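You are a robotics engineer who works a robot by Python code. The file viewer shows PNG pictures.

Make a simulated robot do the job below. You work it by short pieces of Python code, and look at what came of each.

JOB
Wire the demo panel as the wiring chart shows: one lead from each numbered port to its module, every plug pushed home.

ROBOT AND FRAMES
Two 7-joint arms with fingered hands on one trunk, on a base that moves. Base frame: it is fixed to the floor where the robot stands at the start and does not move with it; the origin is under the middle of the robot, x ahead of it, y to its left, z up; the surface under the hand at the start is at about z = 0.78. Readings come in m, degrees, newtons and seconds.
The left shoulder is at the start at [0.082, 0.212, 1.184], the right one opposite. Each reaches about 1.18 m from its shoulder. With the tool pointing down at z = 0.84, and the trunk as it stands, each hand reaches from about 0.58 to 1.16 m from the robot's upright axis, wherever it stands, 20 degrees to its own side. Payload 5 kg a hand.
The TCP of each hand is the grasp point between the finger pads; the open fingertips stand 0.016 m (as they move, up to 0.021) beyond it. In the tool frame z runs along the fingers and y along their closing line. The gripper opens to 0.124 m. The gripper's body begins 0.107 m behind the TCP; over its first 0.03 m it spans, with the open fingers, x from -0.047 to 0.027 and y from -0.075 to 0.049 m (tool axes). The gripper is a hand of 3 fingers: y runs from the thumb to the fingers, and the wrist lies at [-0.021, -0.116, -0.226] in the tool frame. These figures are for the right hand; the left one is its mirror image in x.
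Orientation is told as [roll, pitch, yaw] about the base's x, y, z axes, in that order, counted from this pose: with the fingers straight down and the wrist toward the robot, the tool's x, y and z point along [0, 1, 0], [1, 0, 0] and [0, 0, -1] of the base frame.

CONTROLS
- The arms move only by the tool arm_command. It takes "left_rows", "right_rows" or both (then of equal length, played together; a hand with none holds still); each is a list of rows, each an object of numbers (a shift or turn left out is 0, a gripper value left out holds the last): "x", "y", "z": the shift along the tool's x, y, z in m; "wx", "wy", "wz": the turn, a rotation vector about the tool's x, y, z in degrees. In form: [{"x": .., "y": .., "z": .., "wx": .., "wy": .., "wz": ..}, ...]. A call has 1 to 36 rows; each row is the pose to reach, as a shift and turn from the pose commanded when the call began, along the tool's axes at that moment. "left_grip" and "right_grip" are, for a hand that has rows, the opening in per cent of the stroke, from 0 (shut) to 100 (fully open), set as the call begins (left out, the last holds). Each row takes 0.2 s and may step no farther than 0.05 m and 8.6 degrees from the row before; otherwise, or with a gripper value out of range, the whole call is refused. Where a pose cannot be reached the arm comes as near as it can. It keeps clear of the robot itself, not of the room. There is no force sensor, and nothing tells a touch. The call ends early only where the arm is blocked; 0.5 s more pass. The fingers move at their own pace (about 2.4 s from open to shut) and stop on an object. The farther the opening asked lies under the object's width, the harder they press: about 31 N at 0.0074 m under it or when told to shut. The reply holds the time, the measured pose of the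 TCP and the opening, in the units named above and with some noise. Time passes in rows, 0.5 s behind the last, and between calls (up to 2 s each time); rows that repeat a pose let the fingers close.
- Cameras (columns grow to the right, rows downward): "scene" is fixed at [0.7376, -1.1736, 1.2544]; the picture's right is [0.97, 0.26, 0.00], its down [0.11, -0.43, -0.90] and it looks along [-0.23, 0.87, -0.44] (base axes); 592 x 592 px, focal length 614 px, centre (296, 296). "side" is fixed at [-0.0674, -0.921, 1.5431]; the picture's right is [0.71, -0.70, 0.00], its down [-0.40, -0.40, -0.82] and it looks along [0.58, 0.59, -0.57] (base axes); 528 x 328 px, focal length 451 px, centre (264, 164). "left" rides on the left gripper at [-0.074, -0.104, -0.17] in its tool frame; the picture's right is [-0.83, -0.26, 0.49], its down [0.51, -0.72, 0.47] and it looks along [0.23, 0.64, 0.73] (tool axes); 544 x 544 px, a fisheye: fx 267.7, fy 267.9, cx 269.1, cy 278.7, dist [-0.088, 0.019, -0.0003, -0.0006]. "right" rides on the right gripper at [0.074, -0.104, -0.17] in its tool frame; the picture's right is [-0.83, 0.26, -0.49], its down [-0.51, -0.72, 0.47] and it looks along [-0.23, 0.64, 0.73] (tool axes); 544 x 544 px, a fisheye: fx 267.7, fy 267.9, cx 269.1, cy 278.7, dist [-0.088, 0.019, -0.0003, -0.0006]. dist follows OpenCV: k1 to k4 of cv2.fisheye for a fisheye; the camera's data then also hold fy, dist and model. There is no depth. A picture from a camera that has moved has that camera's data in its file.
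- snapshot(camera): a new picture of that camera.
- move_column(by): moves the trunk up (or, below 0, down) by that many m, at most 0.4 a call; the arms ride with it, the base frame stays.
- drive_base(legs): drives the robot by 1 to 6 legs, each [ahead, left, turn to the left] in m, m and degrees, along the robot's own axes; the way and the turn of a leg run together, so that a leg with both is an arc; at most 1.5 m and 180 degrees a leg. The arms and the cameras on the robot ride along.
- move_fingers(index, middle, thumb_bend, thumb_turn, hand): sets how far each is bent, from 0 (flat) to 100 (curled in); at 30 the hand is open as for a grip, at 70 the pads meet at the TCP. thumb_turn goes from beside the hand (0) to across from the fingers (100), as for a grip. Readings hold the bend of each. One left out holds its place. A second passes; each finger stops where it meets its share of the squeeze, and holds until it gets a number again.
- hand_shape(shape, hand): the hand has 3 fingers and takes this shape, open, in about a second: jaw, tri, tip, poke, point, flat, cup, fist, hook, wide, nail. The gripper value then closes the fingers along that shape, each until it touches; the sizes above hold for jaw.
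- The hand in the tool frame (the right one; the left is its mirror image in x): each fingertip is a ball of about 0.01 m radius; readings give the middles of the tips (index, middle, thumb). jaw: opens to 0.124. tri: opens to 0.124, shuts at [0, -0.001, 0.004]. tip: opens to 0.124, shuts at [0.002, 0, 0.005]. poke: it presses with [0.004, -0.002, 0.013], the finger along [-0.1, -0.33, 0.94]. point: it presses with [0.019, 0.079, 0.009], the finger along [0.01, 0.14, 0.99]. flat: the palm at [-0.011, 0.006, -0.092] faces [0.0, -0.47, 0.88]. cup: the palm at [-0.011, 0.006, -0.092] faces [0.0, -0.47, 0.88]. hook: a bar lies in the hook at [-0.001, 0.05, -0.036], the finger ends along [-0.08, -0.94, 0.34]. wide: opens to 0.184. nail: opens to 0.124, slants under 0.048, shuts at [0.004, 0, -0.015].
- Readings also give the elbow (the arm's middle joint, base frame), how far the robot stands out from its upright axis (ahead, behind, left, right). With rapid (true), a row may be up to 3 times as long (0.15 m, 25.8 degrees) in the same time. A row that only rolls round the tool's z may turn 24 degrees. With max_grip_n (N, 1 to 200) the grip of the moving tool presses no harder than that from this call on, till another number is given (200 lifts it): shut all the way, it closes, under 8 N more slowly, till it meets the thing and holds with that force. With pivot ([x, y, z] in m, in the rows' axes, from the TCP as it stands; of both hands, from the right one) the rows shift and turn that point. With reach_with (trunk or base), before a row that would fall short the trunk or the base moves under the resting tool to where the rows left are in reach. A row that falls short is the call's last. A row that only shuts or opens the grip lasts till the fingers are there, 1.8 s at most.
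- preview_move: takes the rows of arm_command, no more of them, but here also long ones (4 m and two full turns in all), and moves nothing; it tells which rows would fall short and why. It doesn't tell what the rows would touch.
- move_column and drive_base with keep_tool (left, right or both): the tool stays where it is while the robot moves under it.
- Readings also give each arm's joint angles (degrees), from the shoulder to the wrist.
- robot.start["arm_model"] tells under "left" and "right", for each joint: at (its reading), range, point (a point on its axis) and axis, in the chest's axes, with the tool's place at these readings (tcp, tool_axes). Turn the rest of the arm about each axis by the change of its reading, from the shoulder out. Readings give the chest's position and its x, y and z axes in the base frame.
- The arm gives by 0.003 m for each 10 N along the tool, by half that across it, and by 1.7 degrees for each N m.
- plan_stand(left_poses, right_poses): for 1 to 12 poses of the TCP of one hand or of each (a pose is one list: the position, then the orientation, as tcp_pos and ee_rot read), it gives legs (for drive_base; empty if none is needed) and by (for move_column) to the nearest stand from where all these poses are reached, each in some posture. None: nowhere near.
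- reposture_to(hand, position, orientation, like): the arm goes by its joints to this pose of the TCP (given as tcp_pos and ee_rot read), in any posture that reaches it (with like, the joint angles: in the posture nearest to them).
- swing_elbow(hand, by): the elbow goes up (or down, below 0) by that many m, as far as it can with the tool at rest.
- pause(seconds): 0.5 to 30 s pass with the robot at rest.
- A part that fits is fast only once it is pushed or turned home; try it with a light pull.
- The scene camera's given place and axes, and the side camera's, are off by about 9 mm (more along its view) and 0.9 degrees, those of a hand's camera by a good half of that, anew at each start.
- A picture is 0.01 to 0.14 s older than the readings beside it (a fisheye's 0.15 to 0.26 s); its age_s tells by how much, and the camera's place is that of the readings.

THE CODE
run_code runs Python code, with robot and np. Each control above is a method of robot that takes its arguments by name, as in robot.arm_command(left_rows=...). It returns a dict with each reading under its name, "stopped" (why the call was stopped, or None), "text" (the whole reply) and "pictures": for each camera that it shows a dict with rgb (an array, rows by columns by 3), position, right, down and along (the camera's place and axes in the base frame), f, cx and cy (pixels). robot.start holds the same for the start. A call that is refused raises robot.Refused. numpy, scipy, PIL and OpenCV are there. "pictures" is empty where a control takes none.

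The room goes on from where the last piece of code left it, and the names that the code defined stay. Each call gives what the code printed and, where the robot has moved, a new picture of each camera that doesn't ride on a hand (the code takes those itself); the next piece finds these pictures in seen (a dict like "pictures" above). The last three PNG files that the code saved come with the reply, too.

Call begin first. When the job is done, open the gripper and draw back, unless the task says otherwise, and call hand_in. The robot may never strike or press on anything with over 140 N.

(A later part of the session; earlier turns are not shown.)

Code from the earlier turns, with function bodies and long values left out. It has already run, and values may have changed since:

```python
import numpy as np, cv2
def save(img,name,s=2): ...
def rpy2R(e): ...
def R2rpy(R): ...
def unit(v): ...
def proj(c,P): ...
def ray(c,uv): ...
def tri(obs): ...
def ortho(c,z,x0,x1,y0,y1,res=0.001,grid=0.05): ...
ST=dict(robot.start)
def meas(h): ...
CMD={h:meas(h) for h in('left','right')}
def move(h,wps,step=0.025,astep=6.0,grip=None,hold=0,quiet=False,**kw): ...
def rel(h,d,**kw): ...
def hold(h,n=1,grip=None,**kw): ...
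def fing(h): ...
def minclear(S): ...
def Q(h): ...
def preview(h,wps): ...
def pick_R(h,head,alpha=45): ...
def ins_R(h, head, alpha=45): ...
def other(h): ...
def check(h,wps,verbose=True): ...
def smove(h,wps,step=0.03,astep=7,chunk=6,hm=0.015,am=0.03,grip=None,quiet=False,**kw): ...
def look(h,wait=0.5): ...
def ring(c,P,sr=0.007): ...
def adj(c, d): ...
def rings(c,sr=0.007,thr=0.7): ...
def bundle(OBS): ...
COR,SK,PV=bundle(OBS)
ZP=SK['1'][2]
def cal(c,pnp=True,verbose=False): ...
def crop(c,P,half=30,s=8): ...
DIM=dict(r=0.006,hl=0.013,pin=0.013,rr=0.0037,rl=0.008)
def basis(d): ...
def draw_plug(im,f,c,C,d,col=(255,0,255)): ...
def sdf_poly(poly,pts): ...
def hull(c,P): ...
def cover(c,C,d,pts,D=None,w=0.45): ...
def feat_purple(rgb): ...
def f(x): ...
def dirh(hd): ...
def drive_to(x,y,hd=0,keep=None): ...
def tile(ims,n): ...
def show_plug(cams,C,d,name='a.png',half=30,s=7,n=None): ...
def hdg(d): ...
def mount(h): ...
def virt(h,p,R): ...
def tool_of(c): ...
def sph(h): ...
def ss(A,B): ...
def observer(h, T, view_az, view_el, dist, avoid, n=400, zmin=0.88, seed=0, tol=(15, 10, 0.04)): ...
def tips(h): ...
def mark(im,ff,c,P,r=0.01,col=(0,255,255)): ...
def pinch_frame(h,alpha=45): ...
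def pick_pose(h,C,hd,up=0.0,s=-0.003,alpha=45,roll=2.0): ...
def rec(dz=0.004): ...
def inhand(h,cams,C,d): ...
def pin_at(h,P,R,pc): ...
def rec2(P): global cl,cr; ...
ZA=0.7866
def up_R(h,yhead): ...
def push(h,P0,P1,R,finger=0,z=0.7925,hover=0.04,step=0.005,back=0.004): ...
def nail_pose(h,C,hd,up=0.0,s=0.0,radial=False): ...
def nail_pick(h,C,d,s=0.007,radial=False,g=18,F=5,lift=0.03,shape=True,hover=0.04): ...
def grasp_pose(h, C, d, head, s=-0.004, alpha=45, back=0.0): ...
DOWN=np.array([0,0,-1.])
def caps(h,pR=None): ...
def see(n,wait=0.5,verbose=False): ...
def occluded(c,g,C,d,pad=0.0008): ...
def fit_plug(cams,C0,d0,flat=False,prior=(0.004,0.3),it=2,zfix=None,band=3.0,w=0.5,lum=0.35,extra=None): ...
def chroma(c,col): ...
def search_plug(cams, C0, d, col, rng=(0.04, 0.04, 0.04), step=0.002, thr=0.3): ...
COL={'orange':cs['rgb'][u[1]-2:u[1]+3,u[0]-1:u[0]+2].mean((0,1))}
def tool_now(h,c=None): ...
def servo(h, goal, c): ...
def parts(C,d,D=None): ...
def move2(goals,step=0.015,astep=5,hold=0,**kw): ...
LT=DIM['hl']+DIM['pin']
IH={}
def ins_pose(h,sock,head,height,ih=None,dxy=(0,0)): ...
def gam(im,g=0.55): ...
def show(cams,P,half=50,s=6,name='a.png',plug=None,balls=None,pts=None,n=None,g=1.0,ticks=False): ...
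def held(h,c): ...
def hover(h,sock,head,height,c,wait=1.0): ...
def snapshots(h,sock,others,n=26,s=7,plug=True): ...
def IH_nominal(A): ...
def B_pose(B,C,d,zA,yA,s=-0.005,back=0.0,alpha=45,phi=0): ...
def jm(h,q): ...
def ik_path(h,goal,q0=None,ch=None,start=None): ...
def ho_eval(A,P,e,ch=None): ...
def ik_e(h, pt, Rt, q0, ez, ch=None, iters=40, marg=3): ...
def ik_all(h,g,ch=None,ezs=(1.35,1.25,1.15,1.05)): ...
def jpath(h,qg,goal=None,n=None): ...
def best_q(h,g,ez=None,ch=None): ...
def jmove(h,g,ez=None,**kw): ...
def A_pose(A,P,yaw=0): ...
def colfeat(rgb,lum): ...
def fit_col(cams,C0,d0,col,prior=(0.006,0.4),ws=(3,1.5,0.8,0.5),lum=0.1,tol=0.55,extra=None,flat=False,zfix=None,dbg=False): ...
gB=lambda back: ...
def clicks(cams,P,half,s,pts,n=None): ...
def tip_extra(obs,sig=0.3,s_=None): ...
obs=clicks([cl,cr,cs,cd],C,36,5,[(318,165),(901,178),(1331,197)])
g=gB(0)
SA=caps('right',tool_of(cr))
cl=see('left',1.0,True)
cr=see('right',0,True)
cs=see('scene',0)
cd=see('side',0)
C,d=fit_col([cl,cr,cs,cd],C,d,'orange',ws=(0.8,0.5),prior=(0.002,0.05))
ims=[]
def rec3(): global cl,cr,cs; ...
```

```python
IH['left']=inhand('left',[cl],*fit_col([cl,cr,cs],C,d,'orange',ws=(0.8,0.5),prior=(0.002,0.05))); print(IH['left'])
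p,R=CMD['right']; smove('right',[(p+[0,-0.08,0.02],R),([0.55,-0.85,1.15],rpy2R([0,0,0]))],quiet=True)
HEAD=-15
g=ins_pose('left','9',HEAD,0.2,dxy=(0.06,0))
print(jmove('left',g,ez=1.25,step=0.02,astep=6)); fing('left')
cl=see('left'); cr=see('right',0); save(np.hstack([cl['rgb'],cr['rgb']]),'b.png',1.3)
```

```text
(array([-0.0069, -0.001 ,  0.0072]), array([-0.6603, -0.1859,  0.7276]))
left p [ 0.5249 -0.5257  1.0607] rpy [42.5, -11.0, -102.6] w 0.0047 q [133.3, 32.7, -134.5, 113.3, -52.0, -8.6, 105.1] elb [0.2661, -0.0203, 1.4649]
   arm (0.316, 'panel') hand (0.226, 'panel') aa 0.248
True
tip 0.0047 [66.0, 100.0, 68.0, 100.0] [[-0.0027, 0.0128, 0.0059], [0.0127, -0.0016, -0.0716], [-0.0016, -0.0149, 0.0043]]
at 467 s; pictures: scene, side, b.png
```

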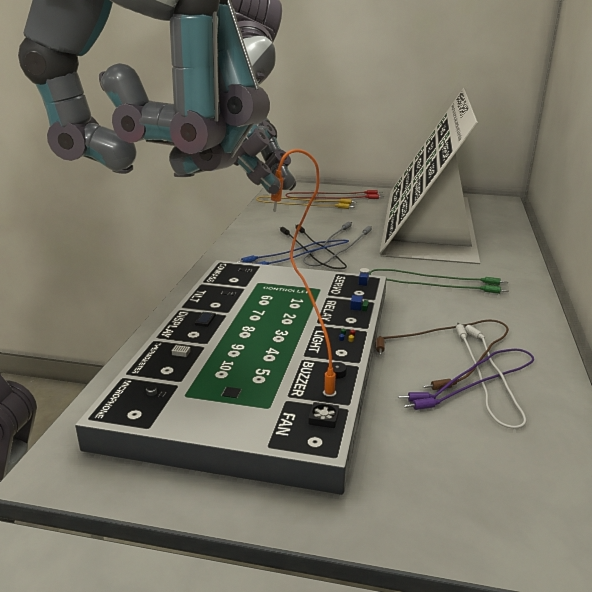

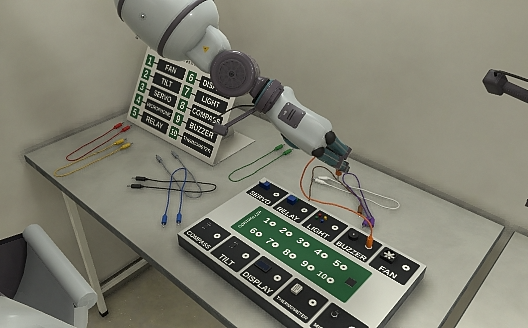

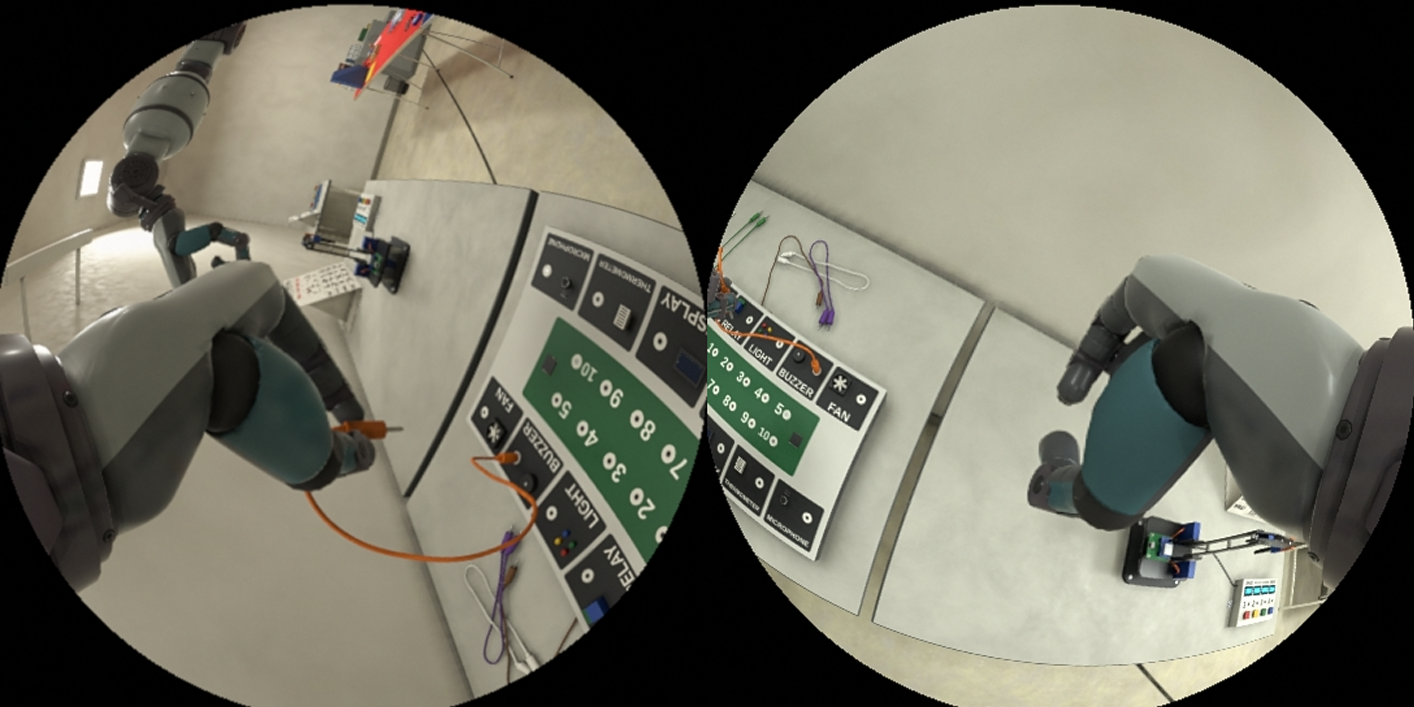

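```python
smove('right',[([0.45,-0.98,1.2],rpy2R([0,0,0]))],quiet=True)
def at(h,P,head): 
    return ins_pose(h,'9',head,P[2]-ZP,dxy=(P[0]-SK['9'][0],P[1]-SK['9'][1]))
ims=[]
def rec4(): ims.append(np.vstack([see('scene',0.3)['rgb'][180:520,100:500],see('side',0)['rgb'][100:328,128:528]]))
for P,hd in [([0.56,-0.66,1.0],-30),([0.52,-0.78,0.93],-40),([0.47,-0.68,0.89],-30),([0.455,-0.58,0.88],-15)]:
    if not smove('left',[at('left',P,hd)],step=0.02,quiet=True): break
    rec4(); print(ST['left_width'],Q('left'))
save(np.hstack(ims),'a.png',1)
```

```text
Traceback (most recent call last):
  File "code66", line 9, in <module>
    rec4(); print(ST['left_width'],Q('left'))
    ~~~~^^
  File "code66", line 6, in rec4
    def rec4(): ims.append(np.vstack([see('scene',0.3)['rgb'][180:520,100:500],see('side',0)['rgb'][100:328,128:528]]))
                                      ~~~^^^^^^^^^^^^^
  File "code45", line 17, in see
    c=cal(look(n,wait),verbose=verbose)
          ~~~~^^^^^^^^
  File "code12", line 37, in look
    if wait: upd(robot.pause(seconds=wait))
                 ~~~~~~~~~~~^^^^^^^^^^^^^^
Refused: 0.3 is not a number from 0.5 to 30
at 471 s; pictures: scene, side
```

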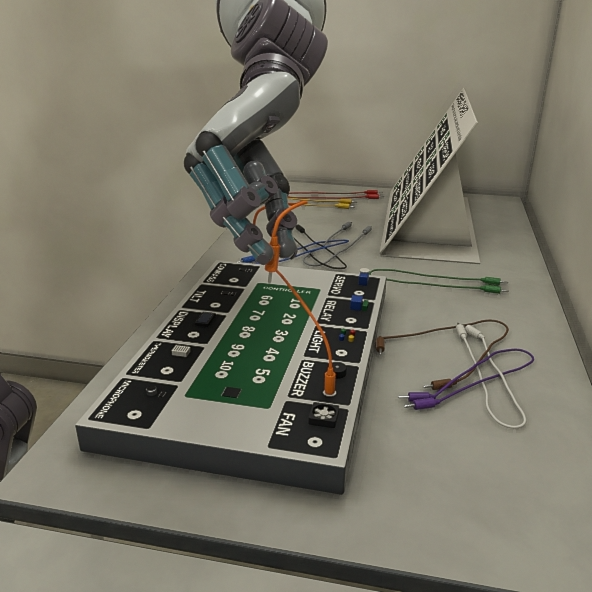

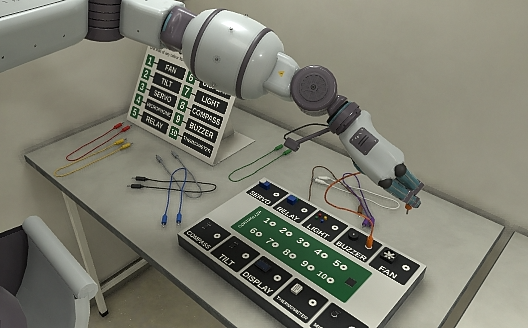

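```python
ims=[]
def rec4(): ims.append(np.vstack([see('scene',0.5)['rgb'][180:520,100:500],see('side',0)['rgb'][100:328,128:528]]))
for P,hd in [([0.54,-0.80,0.94],-40),([0.50,-0.80,0.87],-40),([0.47,-0.69,0.87],-30),([0.455,-0.59,0.87],-15)]:
    if not smove('left',[at('left',P,hd)],step=0.02,quiet=True): break
    rec4(); print(ST['left_width'],Q('left'))
save(np.hstack(ims),'a.png',1)
```

```text
0.0054 [ 98.8  10.7 -98.3  79.3 -52.6  24.7  78.9]
0.0054 [  94.9   11.  -101.9   82.1  -54.8   18.9   77.9]
0.0054 [ 108.9   20.1 -120.8  100.7  -52.8   -3.    88.5]
0.0054 [ 117.8   24.8 -134.2  113.9  -33.2  -23.6   78.1]
at 480 s; pictures: scene, side, a.png
```

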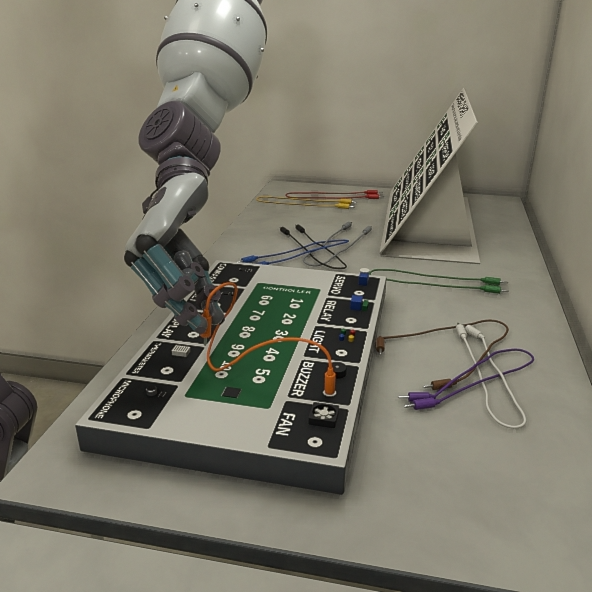

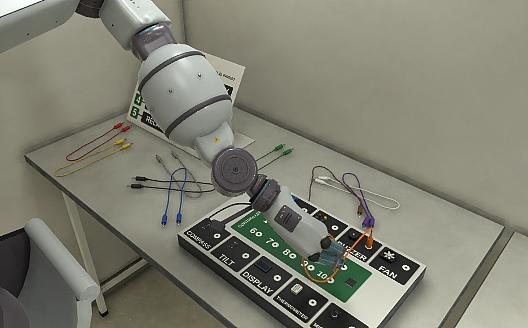

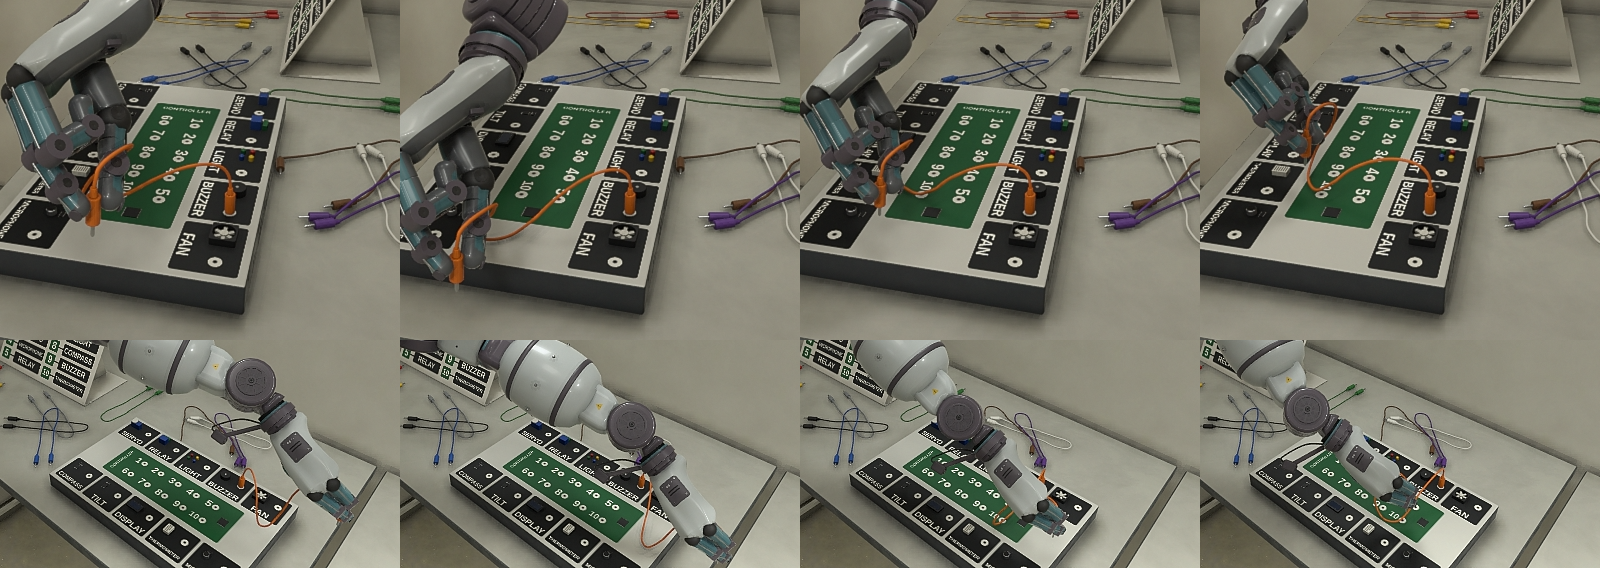

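```python
ims=[]
for P,hd in [([0.42,-0.53,0.97],-15),([0.38,-0.40,1.0],-25),([0.42,-0.46,0.93],-20)]:
    if not smove('left',[at('left',P,hd)],step=0.02,quiet=True): break
    ims.append(np.vstack([see('scene',0.5)['rgb'][130:470,50:450],see('side',0)['rgb'][100:328,128:528]])); print(ST['left_width'],Q('left'))
cl=see('left'); save(np.hstack(ims),'a.png',1.2); save(cl['rgb'],'b.png',1.3)
```

```text
0.0054 [ 129.3   34.9 -135.8  126.4  -26.6  -20.4   73.3]
0.0054 [ 129.8   61.2 -131.8  130.3  -36.9    7.7   66.6]
0.0054 [ 120.3   48.6 -130.2  123.9  -34.9   -5.9   66.4]
at 489 s; pictures: scene, side, a.png, b.png
```

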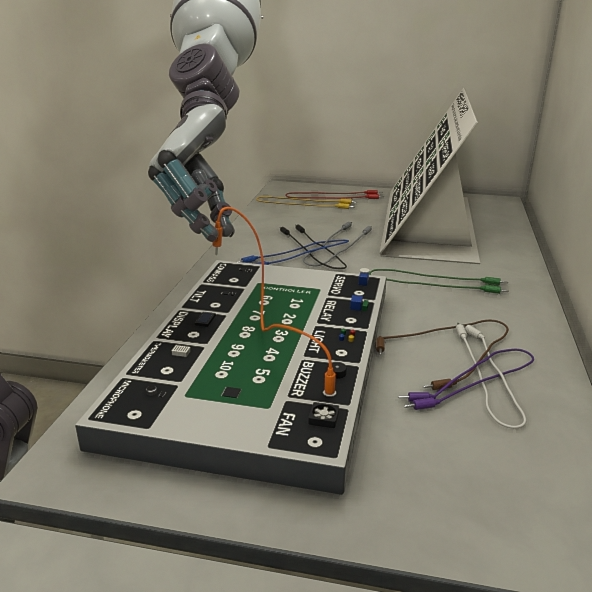

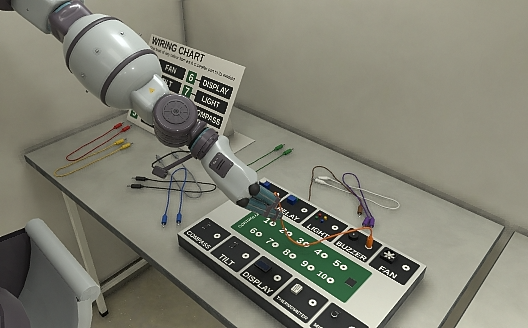

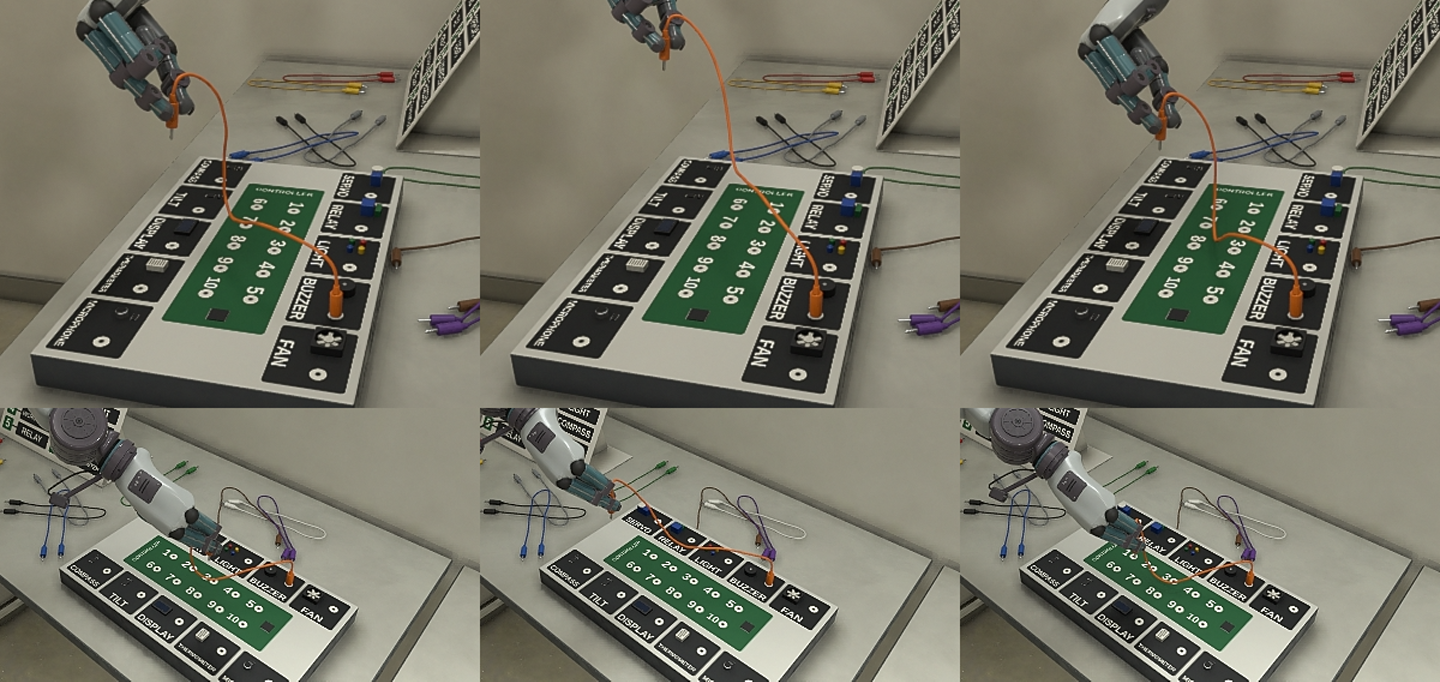

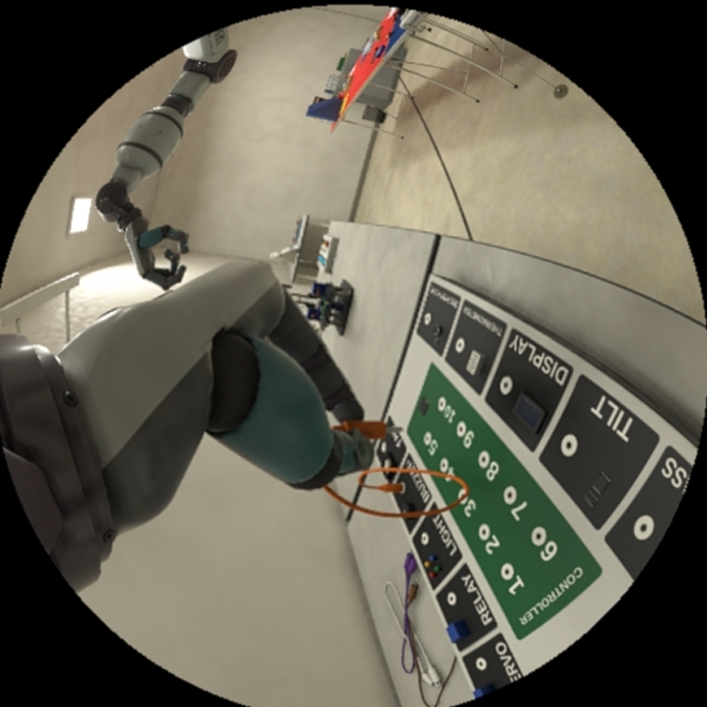

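```python
from scipy.ndimage import map_coordinates
def pin_obs(c,C,d,span=0.006,verbose=False):
    out=[]; I=c['rgb'].astype(float).mean(2); e=unit(np.cross(d,C-c['position']))
    if abs(unit(C-c['position'])@d)>0.85: return out
    for s in (0.0185,0.021,0.0235):
        t=np.linspace(-span,span,41); pr=0
        for ds in(-0.001,0,0.001):
            uv=proj(c,C+d*(s+ds)+np.outer(t,e)); pr=pr+map_coordinates(I,[uv[:,1],uv[:,0]],order=3,mode='nearest')/3
        uv=proj(c,C+d*s+np.outer(t,e))
        if occluded(c,uv[15:26],C+d*s,d,pad=0).any(): continue
        a_,b_=pr[:4].mean(),pr[-4:].mean(); w=np.abs(pr-(a_+(b_-a_)*(t+span)/(2*span)))
        if w.max()<14 or abs(a_-b_)>0.5*w.max(): continue
        w=np.maximum(w-0.3*w.max(),0); t0=(w*t).sum()/w.sum(); sd_=np.sqrt((w*(t-t0)**2).sum()/w.sum())
        if sd_>0.0013: continue
        u0=proj(c,C+d*s+e*t0)[0]; n=unit(proj(c,C+d*s+e*(t0+0.001))[0]-u0); out.append((c,s,u0,n,t0))
    return out
def fit_full(cams,C,d,col,prior=(0.002,0.12),ws=(1.2,0.6),man=None,**kw):
    ex=tip_extra(man) if man else None
    C1,d1=fit_col(cams,C,d,col,prior=prior,ws=ws,extra=ex,**kw)
    for k in range(2):
        po=[o for c in cams for o in pin_obs(c,C1,d1)]
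        def ex2(Cn,dn): return np.r_[[((proj(c,Cn+dn*s)[0]-u0)@n)/0.06 for c,s,u0,n,t in po],ex(Cn,dn) if ex else []]
        C1,d1=fit_col(cams,C1,d1,col,prior=prior,ws=(0.5,),extra=ex2,**kw)
    po=[o for c in cams for o in pin_obs(c,C1,d1)]
    print('pin obs',[(o[0]['name'][:2],round(o[4]*1000,1)) for o in po])
    return C1,d1
def measure(h,col,others=('scene','side'),name='a.png',wait=1.0,**kw):
    global MC
    MC=[see(h,wait)]+[see(o,0) for o in others]; C,d=held(h,MC[0]); old=IH[h]
    C,d=fit_full(MC,C,d,col,**kw); IH[h]=inhand(h,MC,C,d)
    print('IH',IH[h],'tip',(IH[h][0]+IH[h][1]*LT).round(4),'tip change mm',((IH[h][0]+IH[h][1]*LT-old[0]-old[1]*LT)*1000).round(1),'nr',MC[0].get('nr'),'d',d.round(3)); fing(h)
    show(MC,C+d*0.008,26,8,name,plug=(C,d),g=0.7,ticks=True,n=4); MC.append(C+d*0.008)
smove('left',[at('left',[0.47,-0.56,1.03],-15)],step=0.02,quiet=True)
measure('left','orange')
```

```text
pin obs [('le', np.float64(-0.0)), ('le', np.float64(-0.1)), ('le', np.float64(-0.1)), ('sc', np.float64(-0.2)), ('sc', np.float64(-0.4)), ('sc', np.float64(-0.6)), ('si', np.float64(0.0)), ('si', np.float64(0.1)), ('si', np.float64(0.2))]
IH (array([-0.006 , -0.0015,  0.0079]), array([-0.7269, -0.1202,  0.6761])) tip [-0.0254 -0.0047  0.0259] tip change mm [-0.9  1.3 -0.7] nr 13 d [-0.097 -0.044 -0.994]
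tip 0.0054 [67.0, 100.0, 68.0, 100.0] [[-0.0025, 0.0133, 0.0058], [0.0127, -0.0016, -0.0716], [-0.0007, -0.014, 0.0041]]
at 492 s; pictures: scene, side, a.png
```

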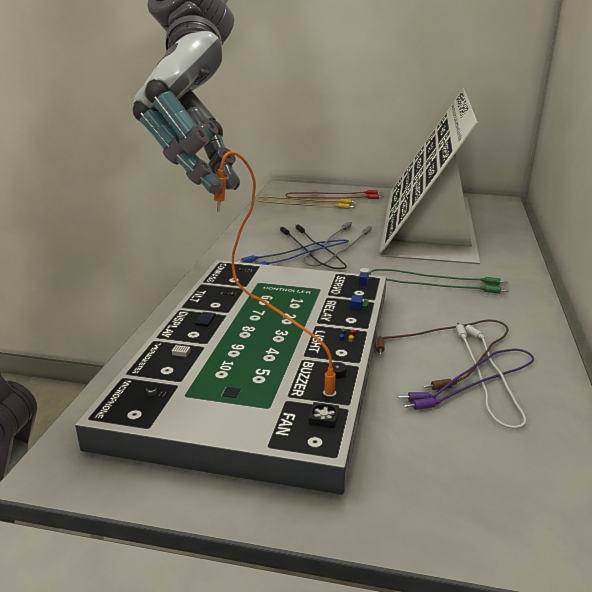

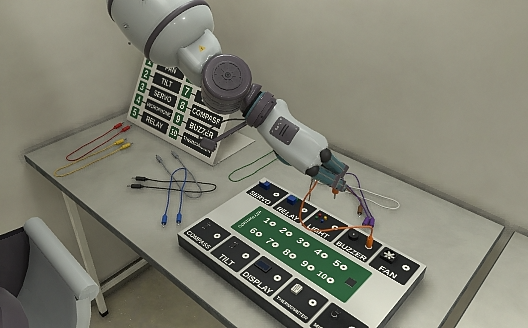

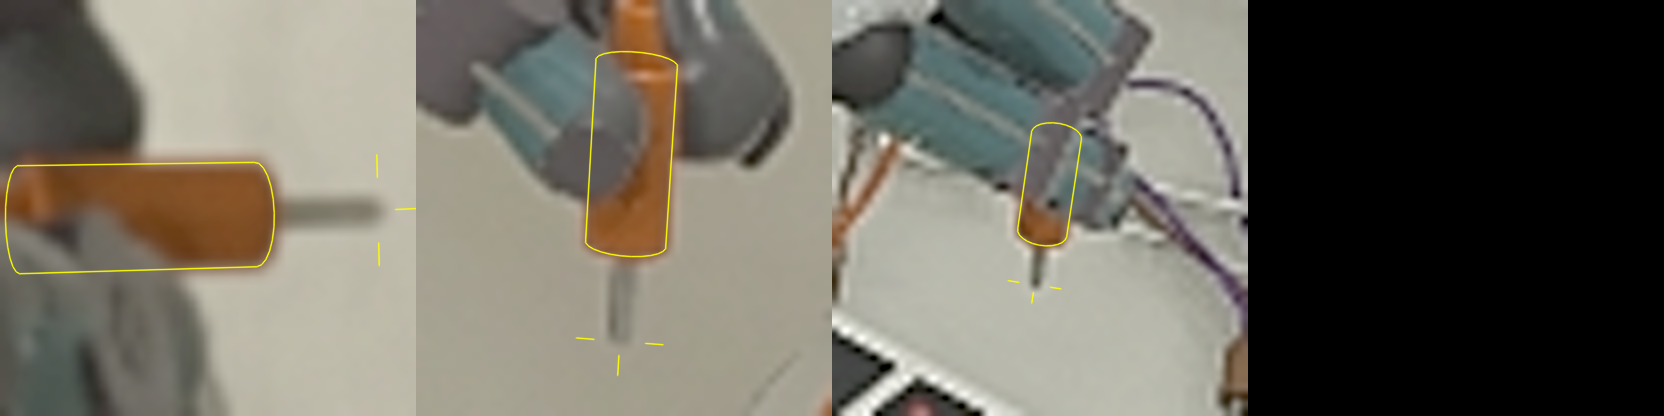

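```python
HEAD=0
smove('left',[at('left',[0.46,-0.62,0.93],-10),at('left',[0.455,-0.58,0.875],0),ins_pose('left','9',HEAD,0.03)],step=0.015)
cl=see('left',1.0); cs=see('scene',0); save(np.hstack([cl['rgb'],cs['rgb'][48:,:544]]),'a.png',1.5)
```

```text
left p [ 0.4641 -0.5267  0.8889] rpy [47.1, -6.7, -88.5] w 0.0054 q [109.0, 32.1, -127.6, 119.0, -14.6, -40.0, 52.5] elb [0.2964, -0.0229, 1.291]
   arm (0.143, 'panel') hand (0.055, 'panel') aa 0.429
at 498 s; pictures: scene, side, a.png
```

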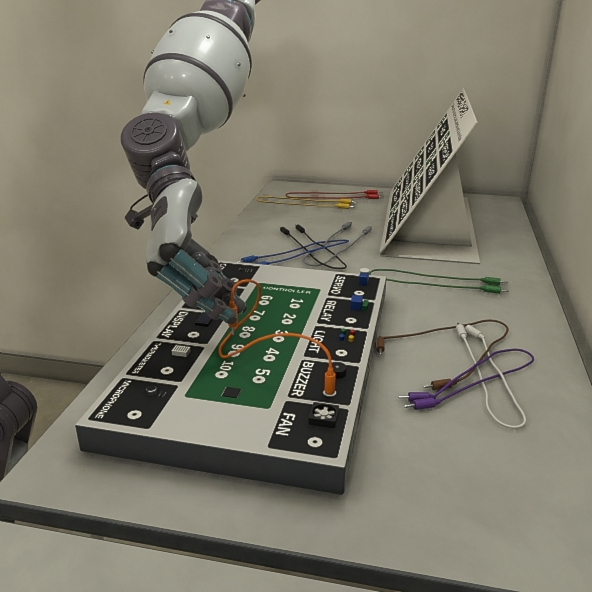

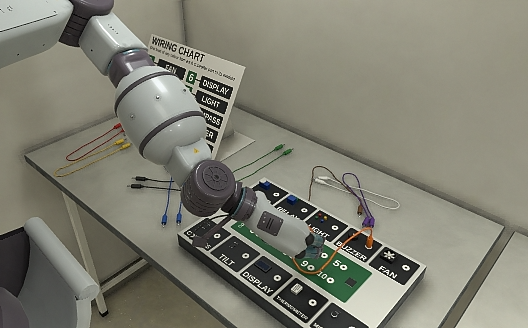

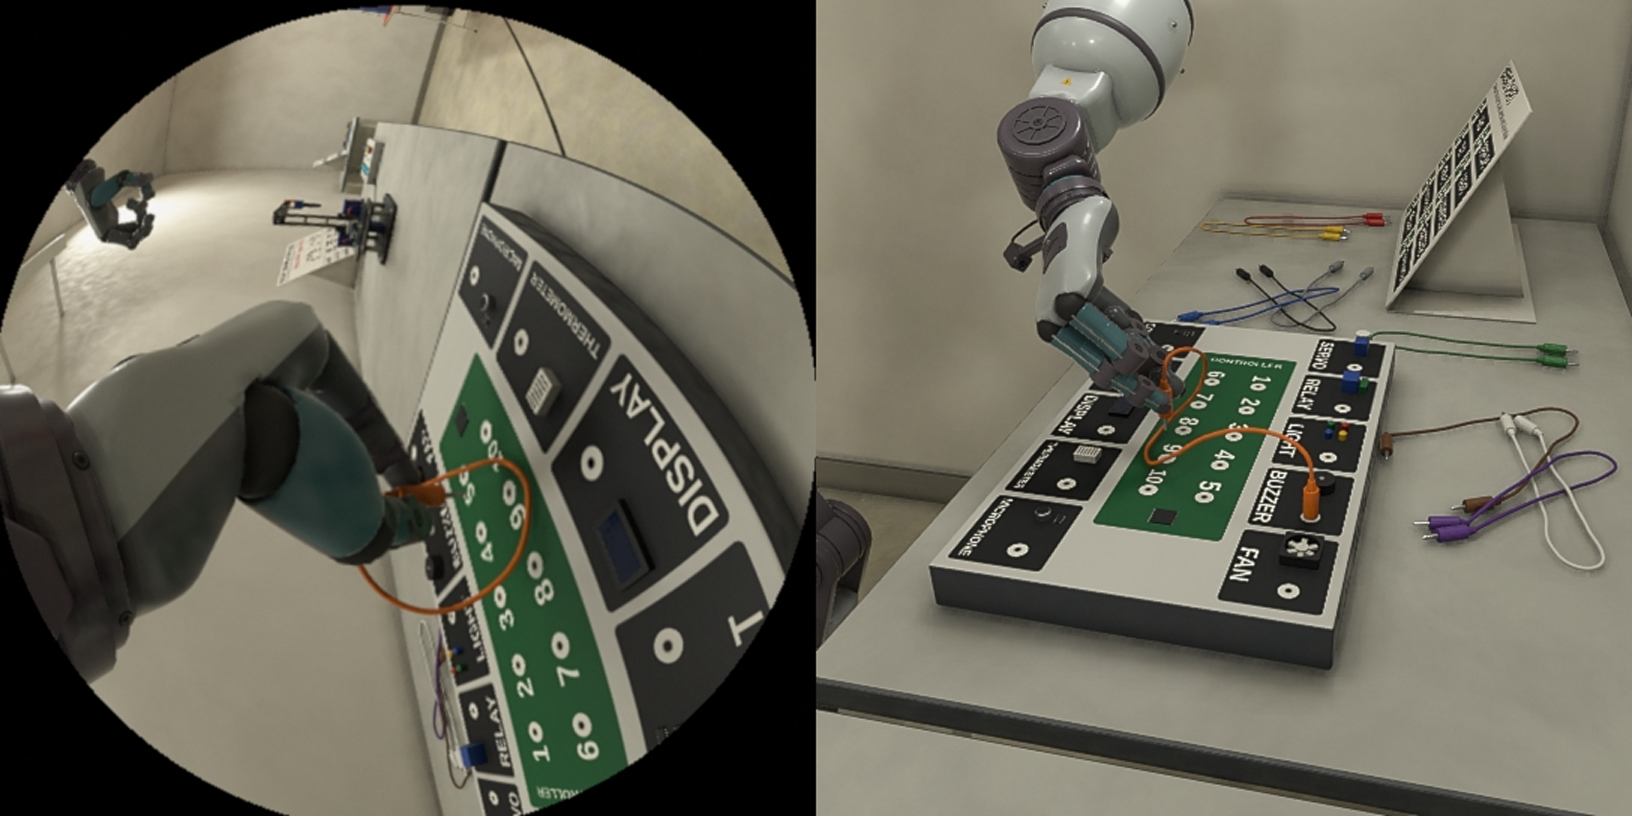

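```python
cl=hover('left','9',HEAD,0.008,cl)
cl=hover('left','9',HEAD,0.002,cl); cs=see('scene',0)
show([cl,cs],SK['9']+[0,0,0.014],30,9,plug=held('left',cl),g=0.6,ticks=True)
```

```text
tip-sock [0.1 2.1 8.6] d [ 0.001  0.002 -1.   ] w 0.0054 nr 11
tip-sock [ 0.5 -1.   2.1] d [ 0.002 -0.006 -1.   ] w 0.0053 nr 9
at 503 s; pictures: scene, side, a.png
```

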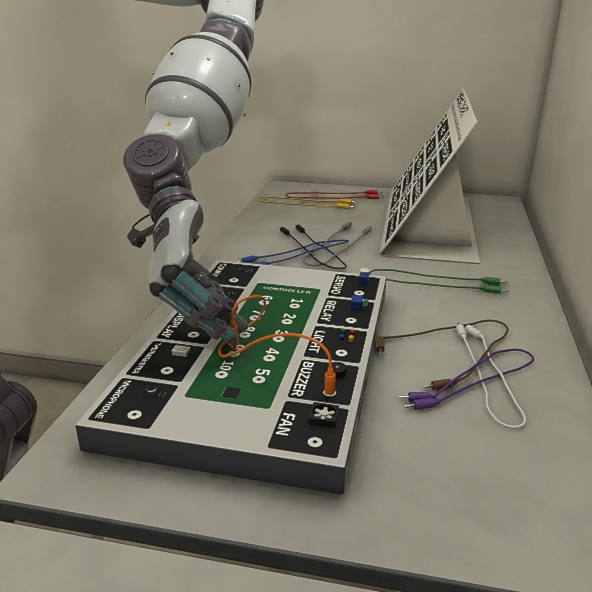

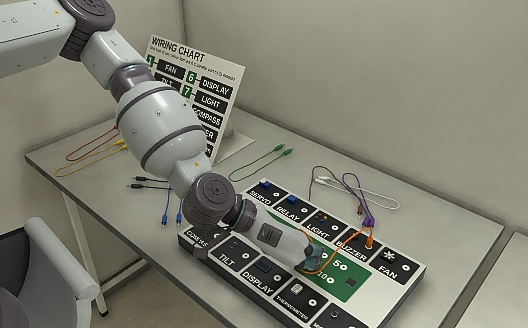

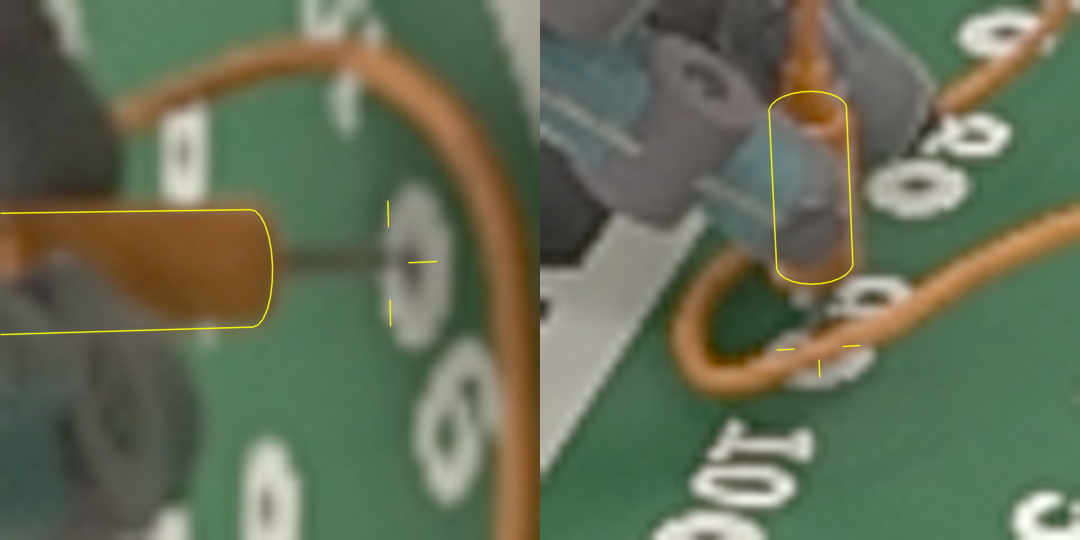

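```python
def enter(h,sock,head,c,depth=0.0088):
    for k in range(3):
        C,d=held(h,c); e=C+d*LT-SK[sock]
        if np.hypot(e[0],e[1])<0.0006 and abs(e[2]-0.0015)<0.0015: break
        c=hover(h,sock,head,0.0015,c)
    C,d=held(h,c); e=C+d*LT-SK[sock]; c0=c
    rel(h,[-e[0]*0.5,-e[1]*0.5,-(e[2]+depth)],step=0.0015,hold=1,quiet=True)
    return c0
c0=enter('left','9',HEAD,cl)
ims=[snapshots('left','9',['scene'])]
save(np.hstack(ims),'a.png',1.2)
```

```text
tip-sock [-0.6 -0.8  1. ] d [-0.001  0.002 -1.   ] w 0.0049 nr 4
tip-sock [-0.   0.5  1.7] d [-0.001  0.002 -1.   ] w 0.0049 nr 9
model tip-sock [-0.5  0.  -7.5] w 0.0048 nr 8 [-0.0025  0.0133  0.0058  0.0011 -0.0151  0.0037]
at 509 s; pictures: scene, side, a.png
```

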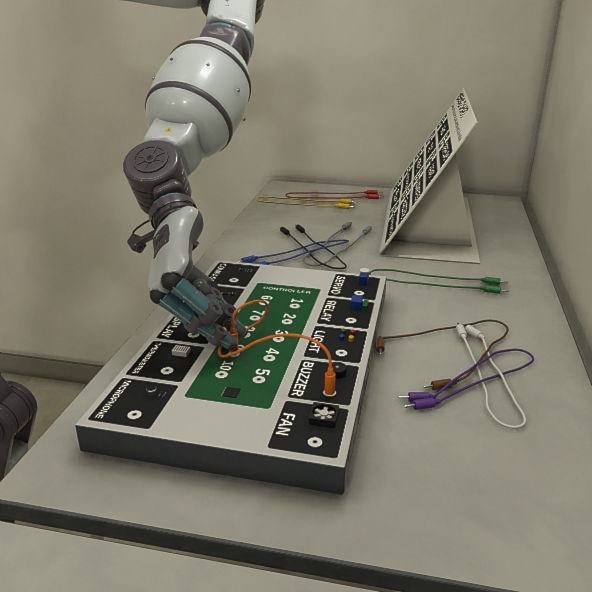

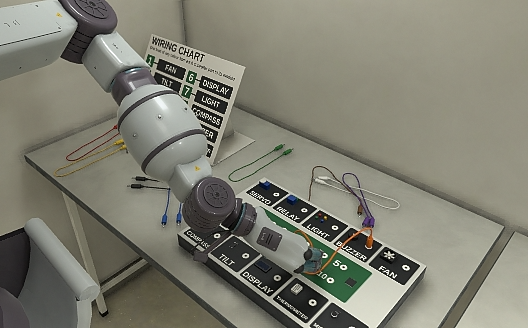

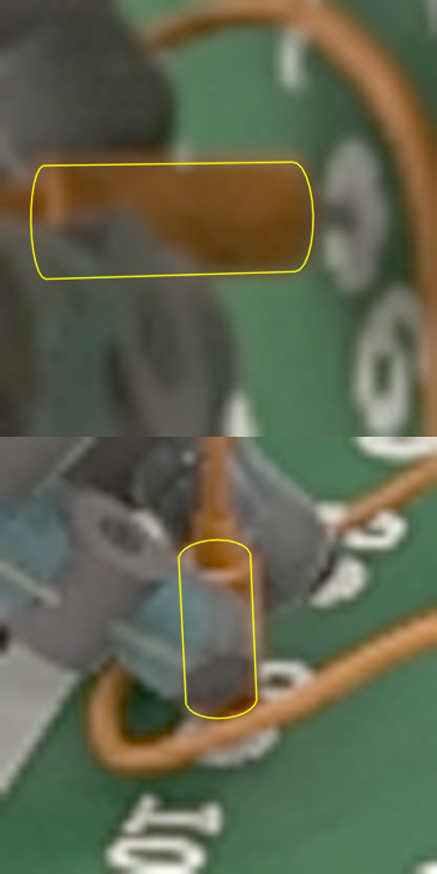

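```python
def push_home(h,sock,others=('scene',),F=18,over=0.004):
    ims=[]
    hold(h,1,0,max_grip_n=F); hold(h,1)
    c=see(h,0.5); C,d=held(h,c); e=C+d*LT-SK[sock]
    rel(h,[0,0,-(e[2]+0.014+over)],step=0.0015,hold=2,quiet=True); ims.append(snapshots(h,sock,others))
    rel(h,[0,0,over*0.7],step=0.002,quiet=True); return ims
def release(h,head,g=17,up=0.05,back=0.04):
    hold(h,1,g,max_grip_n=6); p,R=CMD[h]
    return move(h,[(p+[0,0,0.004]-dirh(head)*0.008,R),(p+[0,0,0.015]-dirh(head)*0.022,R),(p+[0,0,up]-dirh(head)*back,R)],step=0.008,quiet=True)
def seated(cams,sock,col):
    C,d=fit_col(cams,SK[sock]+[0,0,0.0135],DOWN,col,prior=(0.003,0.02),ws=(0.8,0.5)); print(sock,'seated centre mm',((C-SK[sock])*1000).round(1),d.round(2))
ims=push_home('left','9')
release('left',HEAD)
cl=see('left',1.0); cs=see('scene',0); seated([cl,cs],'9','orange')
save(np.hstack(ims),'b.png',1)
show([cl,cs],SK['9']+[0,0,0.014],26,8,plug=(SK['9']+[0,0,DIM['hl']],DOWN),g=0.6,ticks=True)
```

```text
model tip-sock [  0.1  -0.2 -14.4] w 0.0064 nr 7 [-0.0024  0.0116  0.0055  0.0011 -0.0126  0.0027]
9 seated centre mm [-0.1 -0.2 14. ] [ 0.01 -0.02 -1.  ]
at 518 s; pictures: scene, side, b.png, a.png
```

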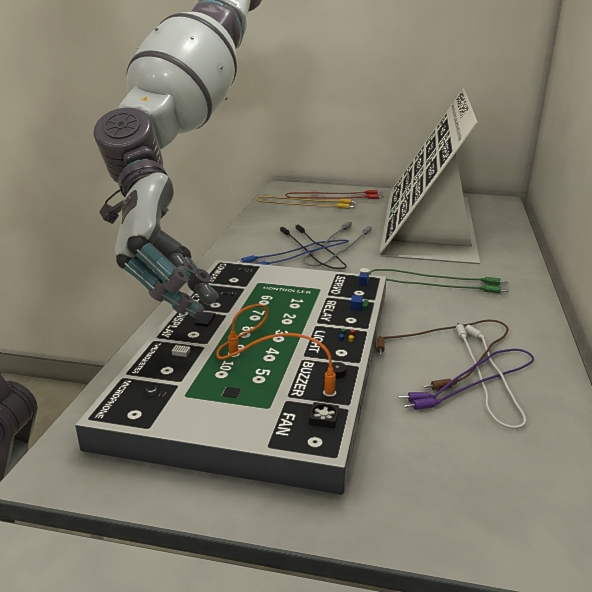

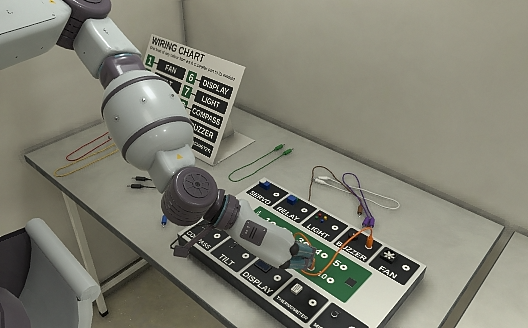

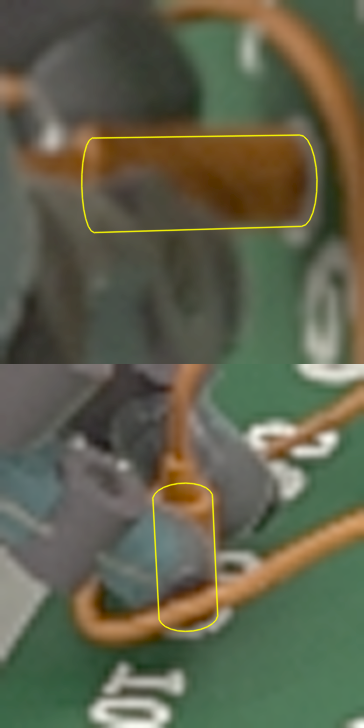

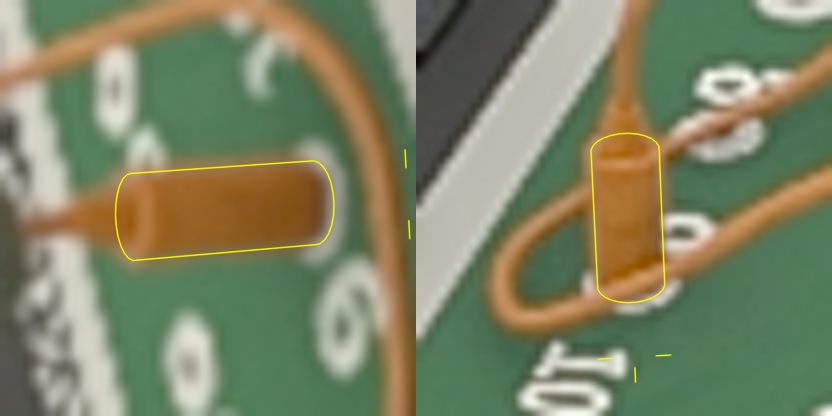

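```python
def colmask(c,col,lum=0.1,tol=0.5):
    K=colfeat(np.array(COL[col]),lum); G=colfeat(np.array([110.,108,100]),lum); X=colfeat(c['rgb'],lum); v=K-G; L=np.linalg.norm(v)
    t=(X-G)@v/L**2; off=np.linalg.norm(X-G-t[...,None]*v,axis=-1)/L
    return (t>0.38)&(off<tol*np.clip(t,0.5,1))
def trace(cams,col,box=((0.28,0.95),(-0.85,-0.1)),zr=(0.782,0.98),need=None,tol=0.5):
    Ms=[colmask(c,col,tol=tol) for c in cams]; DT=[cv2.distanceTransform((~m).astype(np.uint8),cv2.DIST_L2,3) for m in Ms]; out=[]; zs=np.arange(zr[0],zr[1],0.0015)
    for i,c in enumerate(cams):
        vv,uu=np.nonzero(Ms[i]); 
        if len(uu)>900: k=np.random.default_rng(0).choice(len(uu),900,replace=False); uu,vv=uu[k],vv[k]
        if not len(uu): continue
        D=np.array([ray(c,(u,v)) for u,v in zip(uu,vv)]); k=D[:,2]<-0.1; D=D[k]
        if not len(D): continue
        P=c['position']+D[:,None,:]*((zs[None,:]-c['position'][2])/D[:,2:3])[...,None]; Pf=P.reshape(-1,3); n=np.zeros(len(Pf)); e=np.zeros(len(Pf))
        for j,o in enumerate(cams):
            if j==i: continue
            uv=np.round(proj(o,Pf)).astype(int); H,W=DT[j].shape; ok=(uv[:,0]>=0)&(uv[:,0]<W)&(uv[:,1]>=0)&(uv[:,1]<H); dd=np.full(len(Pf),9.); dd[ok]=DT[j][uv[ok,1],uv[ok,0]]
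            n+=dd<1.1; e+=np.minimum(dd,2)
        ins=(Pf[:,0]>box[0][0])&(Pf[:,0]<box[0][1])&(Pf[:,1]>box[1][0])&(Pf[:,1]<box[1][1]); sc=((n-0.2*e)*ins-9*(~ins)).reshape(P.shape[:2]); b=sc.argmax(1); r=np.arange(len(b))
        k=(n*ins).reshape(P.shape[:2])[r,b]>=(need or len(cams)-1); out.append(P[r,b][k])
    return np.vstack(out) if out else np.zeros((0,3))
def panel_map(clouds,name='m.png',res=0.0006,x=(0.28,0.76),y=(-0.80,-0.16)):
    im=np.full((int((x[1]-x[0])/res),int((y[1]-y[0])/res),3),235,np.uint8); f=lambda p:(int((y[1]-p[1])/res),int((x[1]-p[0])/res))
    cv2.polylines(im,[np.array([f(p) for p in [(0.621,-0.231),(0.646,-0.696),(0.353,-0.711),(0.328,-0.246)]])],True,(90,90,90),1)
    for k,p in SK.items(): cv2.circle(im,f(p),int(0.008/res),(0,0,0),1); cv2.putText(im,k[:4],(f(p)[0]-12,f(p)[1]+28),0,0.4,(0,0,0),1)
    for xx in np.arange(0.3,x[1],0.05): cv2.putText(im,'%.2f'%xx,(0,f((xx,0))[1]+4),0,0.4,(200,0,0),1)
    for yy in np.arange(-0.75,y[1],0.05): cv2.putText(im,'%.2f'%yy,(f((0,yy))[0]-20,12),0,0.4,(200,0,0),1)
    for col,P in clouds.items():
        c_=tuple(int(v) for v in np.clip(np.array(COL[col])*1.4,0,255)); used=[]
        for p in P[np.argsort(P[:,2])]: cv2.circle(im,f(p),2,c_,-1)
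        for p in P:
            if (np.linalg.norm(P-p,axis=1)<0.005).sum()>=5 and all(np.linalg.norm(p-u)>0.03 for u in used): used.append(p); cv2.putText(im,'%d'%((p[2]-ZP)*1000),(f(p)[0]+4,f(p)[1]-4),0,0.4,(0,0,200),1)
    save(im,name,1)
smove('left',[(CMD['left'][0]+[0,0.03,0.08],CMD['left'][1]),([0.52,-0.33,1.02],rpy2R([0,10,0]))],quiet=True)
smove('right',[([0.55,-0.72,1.05],rpy2R([0,10,0]))],quiet=True)
cams=[see('left'),see('right',0),see('scene',0),see('side',0)]
CL={'orange':trace(cams,'orange',need=2,tol=0.3)}; panel_map(CL)
save(ortho(cams[0],ZA,0.6,0.95,-0.7,-0.05,res=0.0006),'a.png',1)
```

```text
at 526 s; pictures: scene, side, m.png, a.png
```

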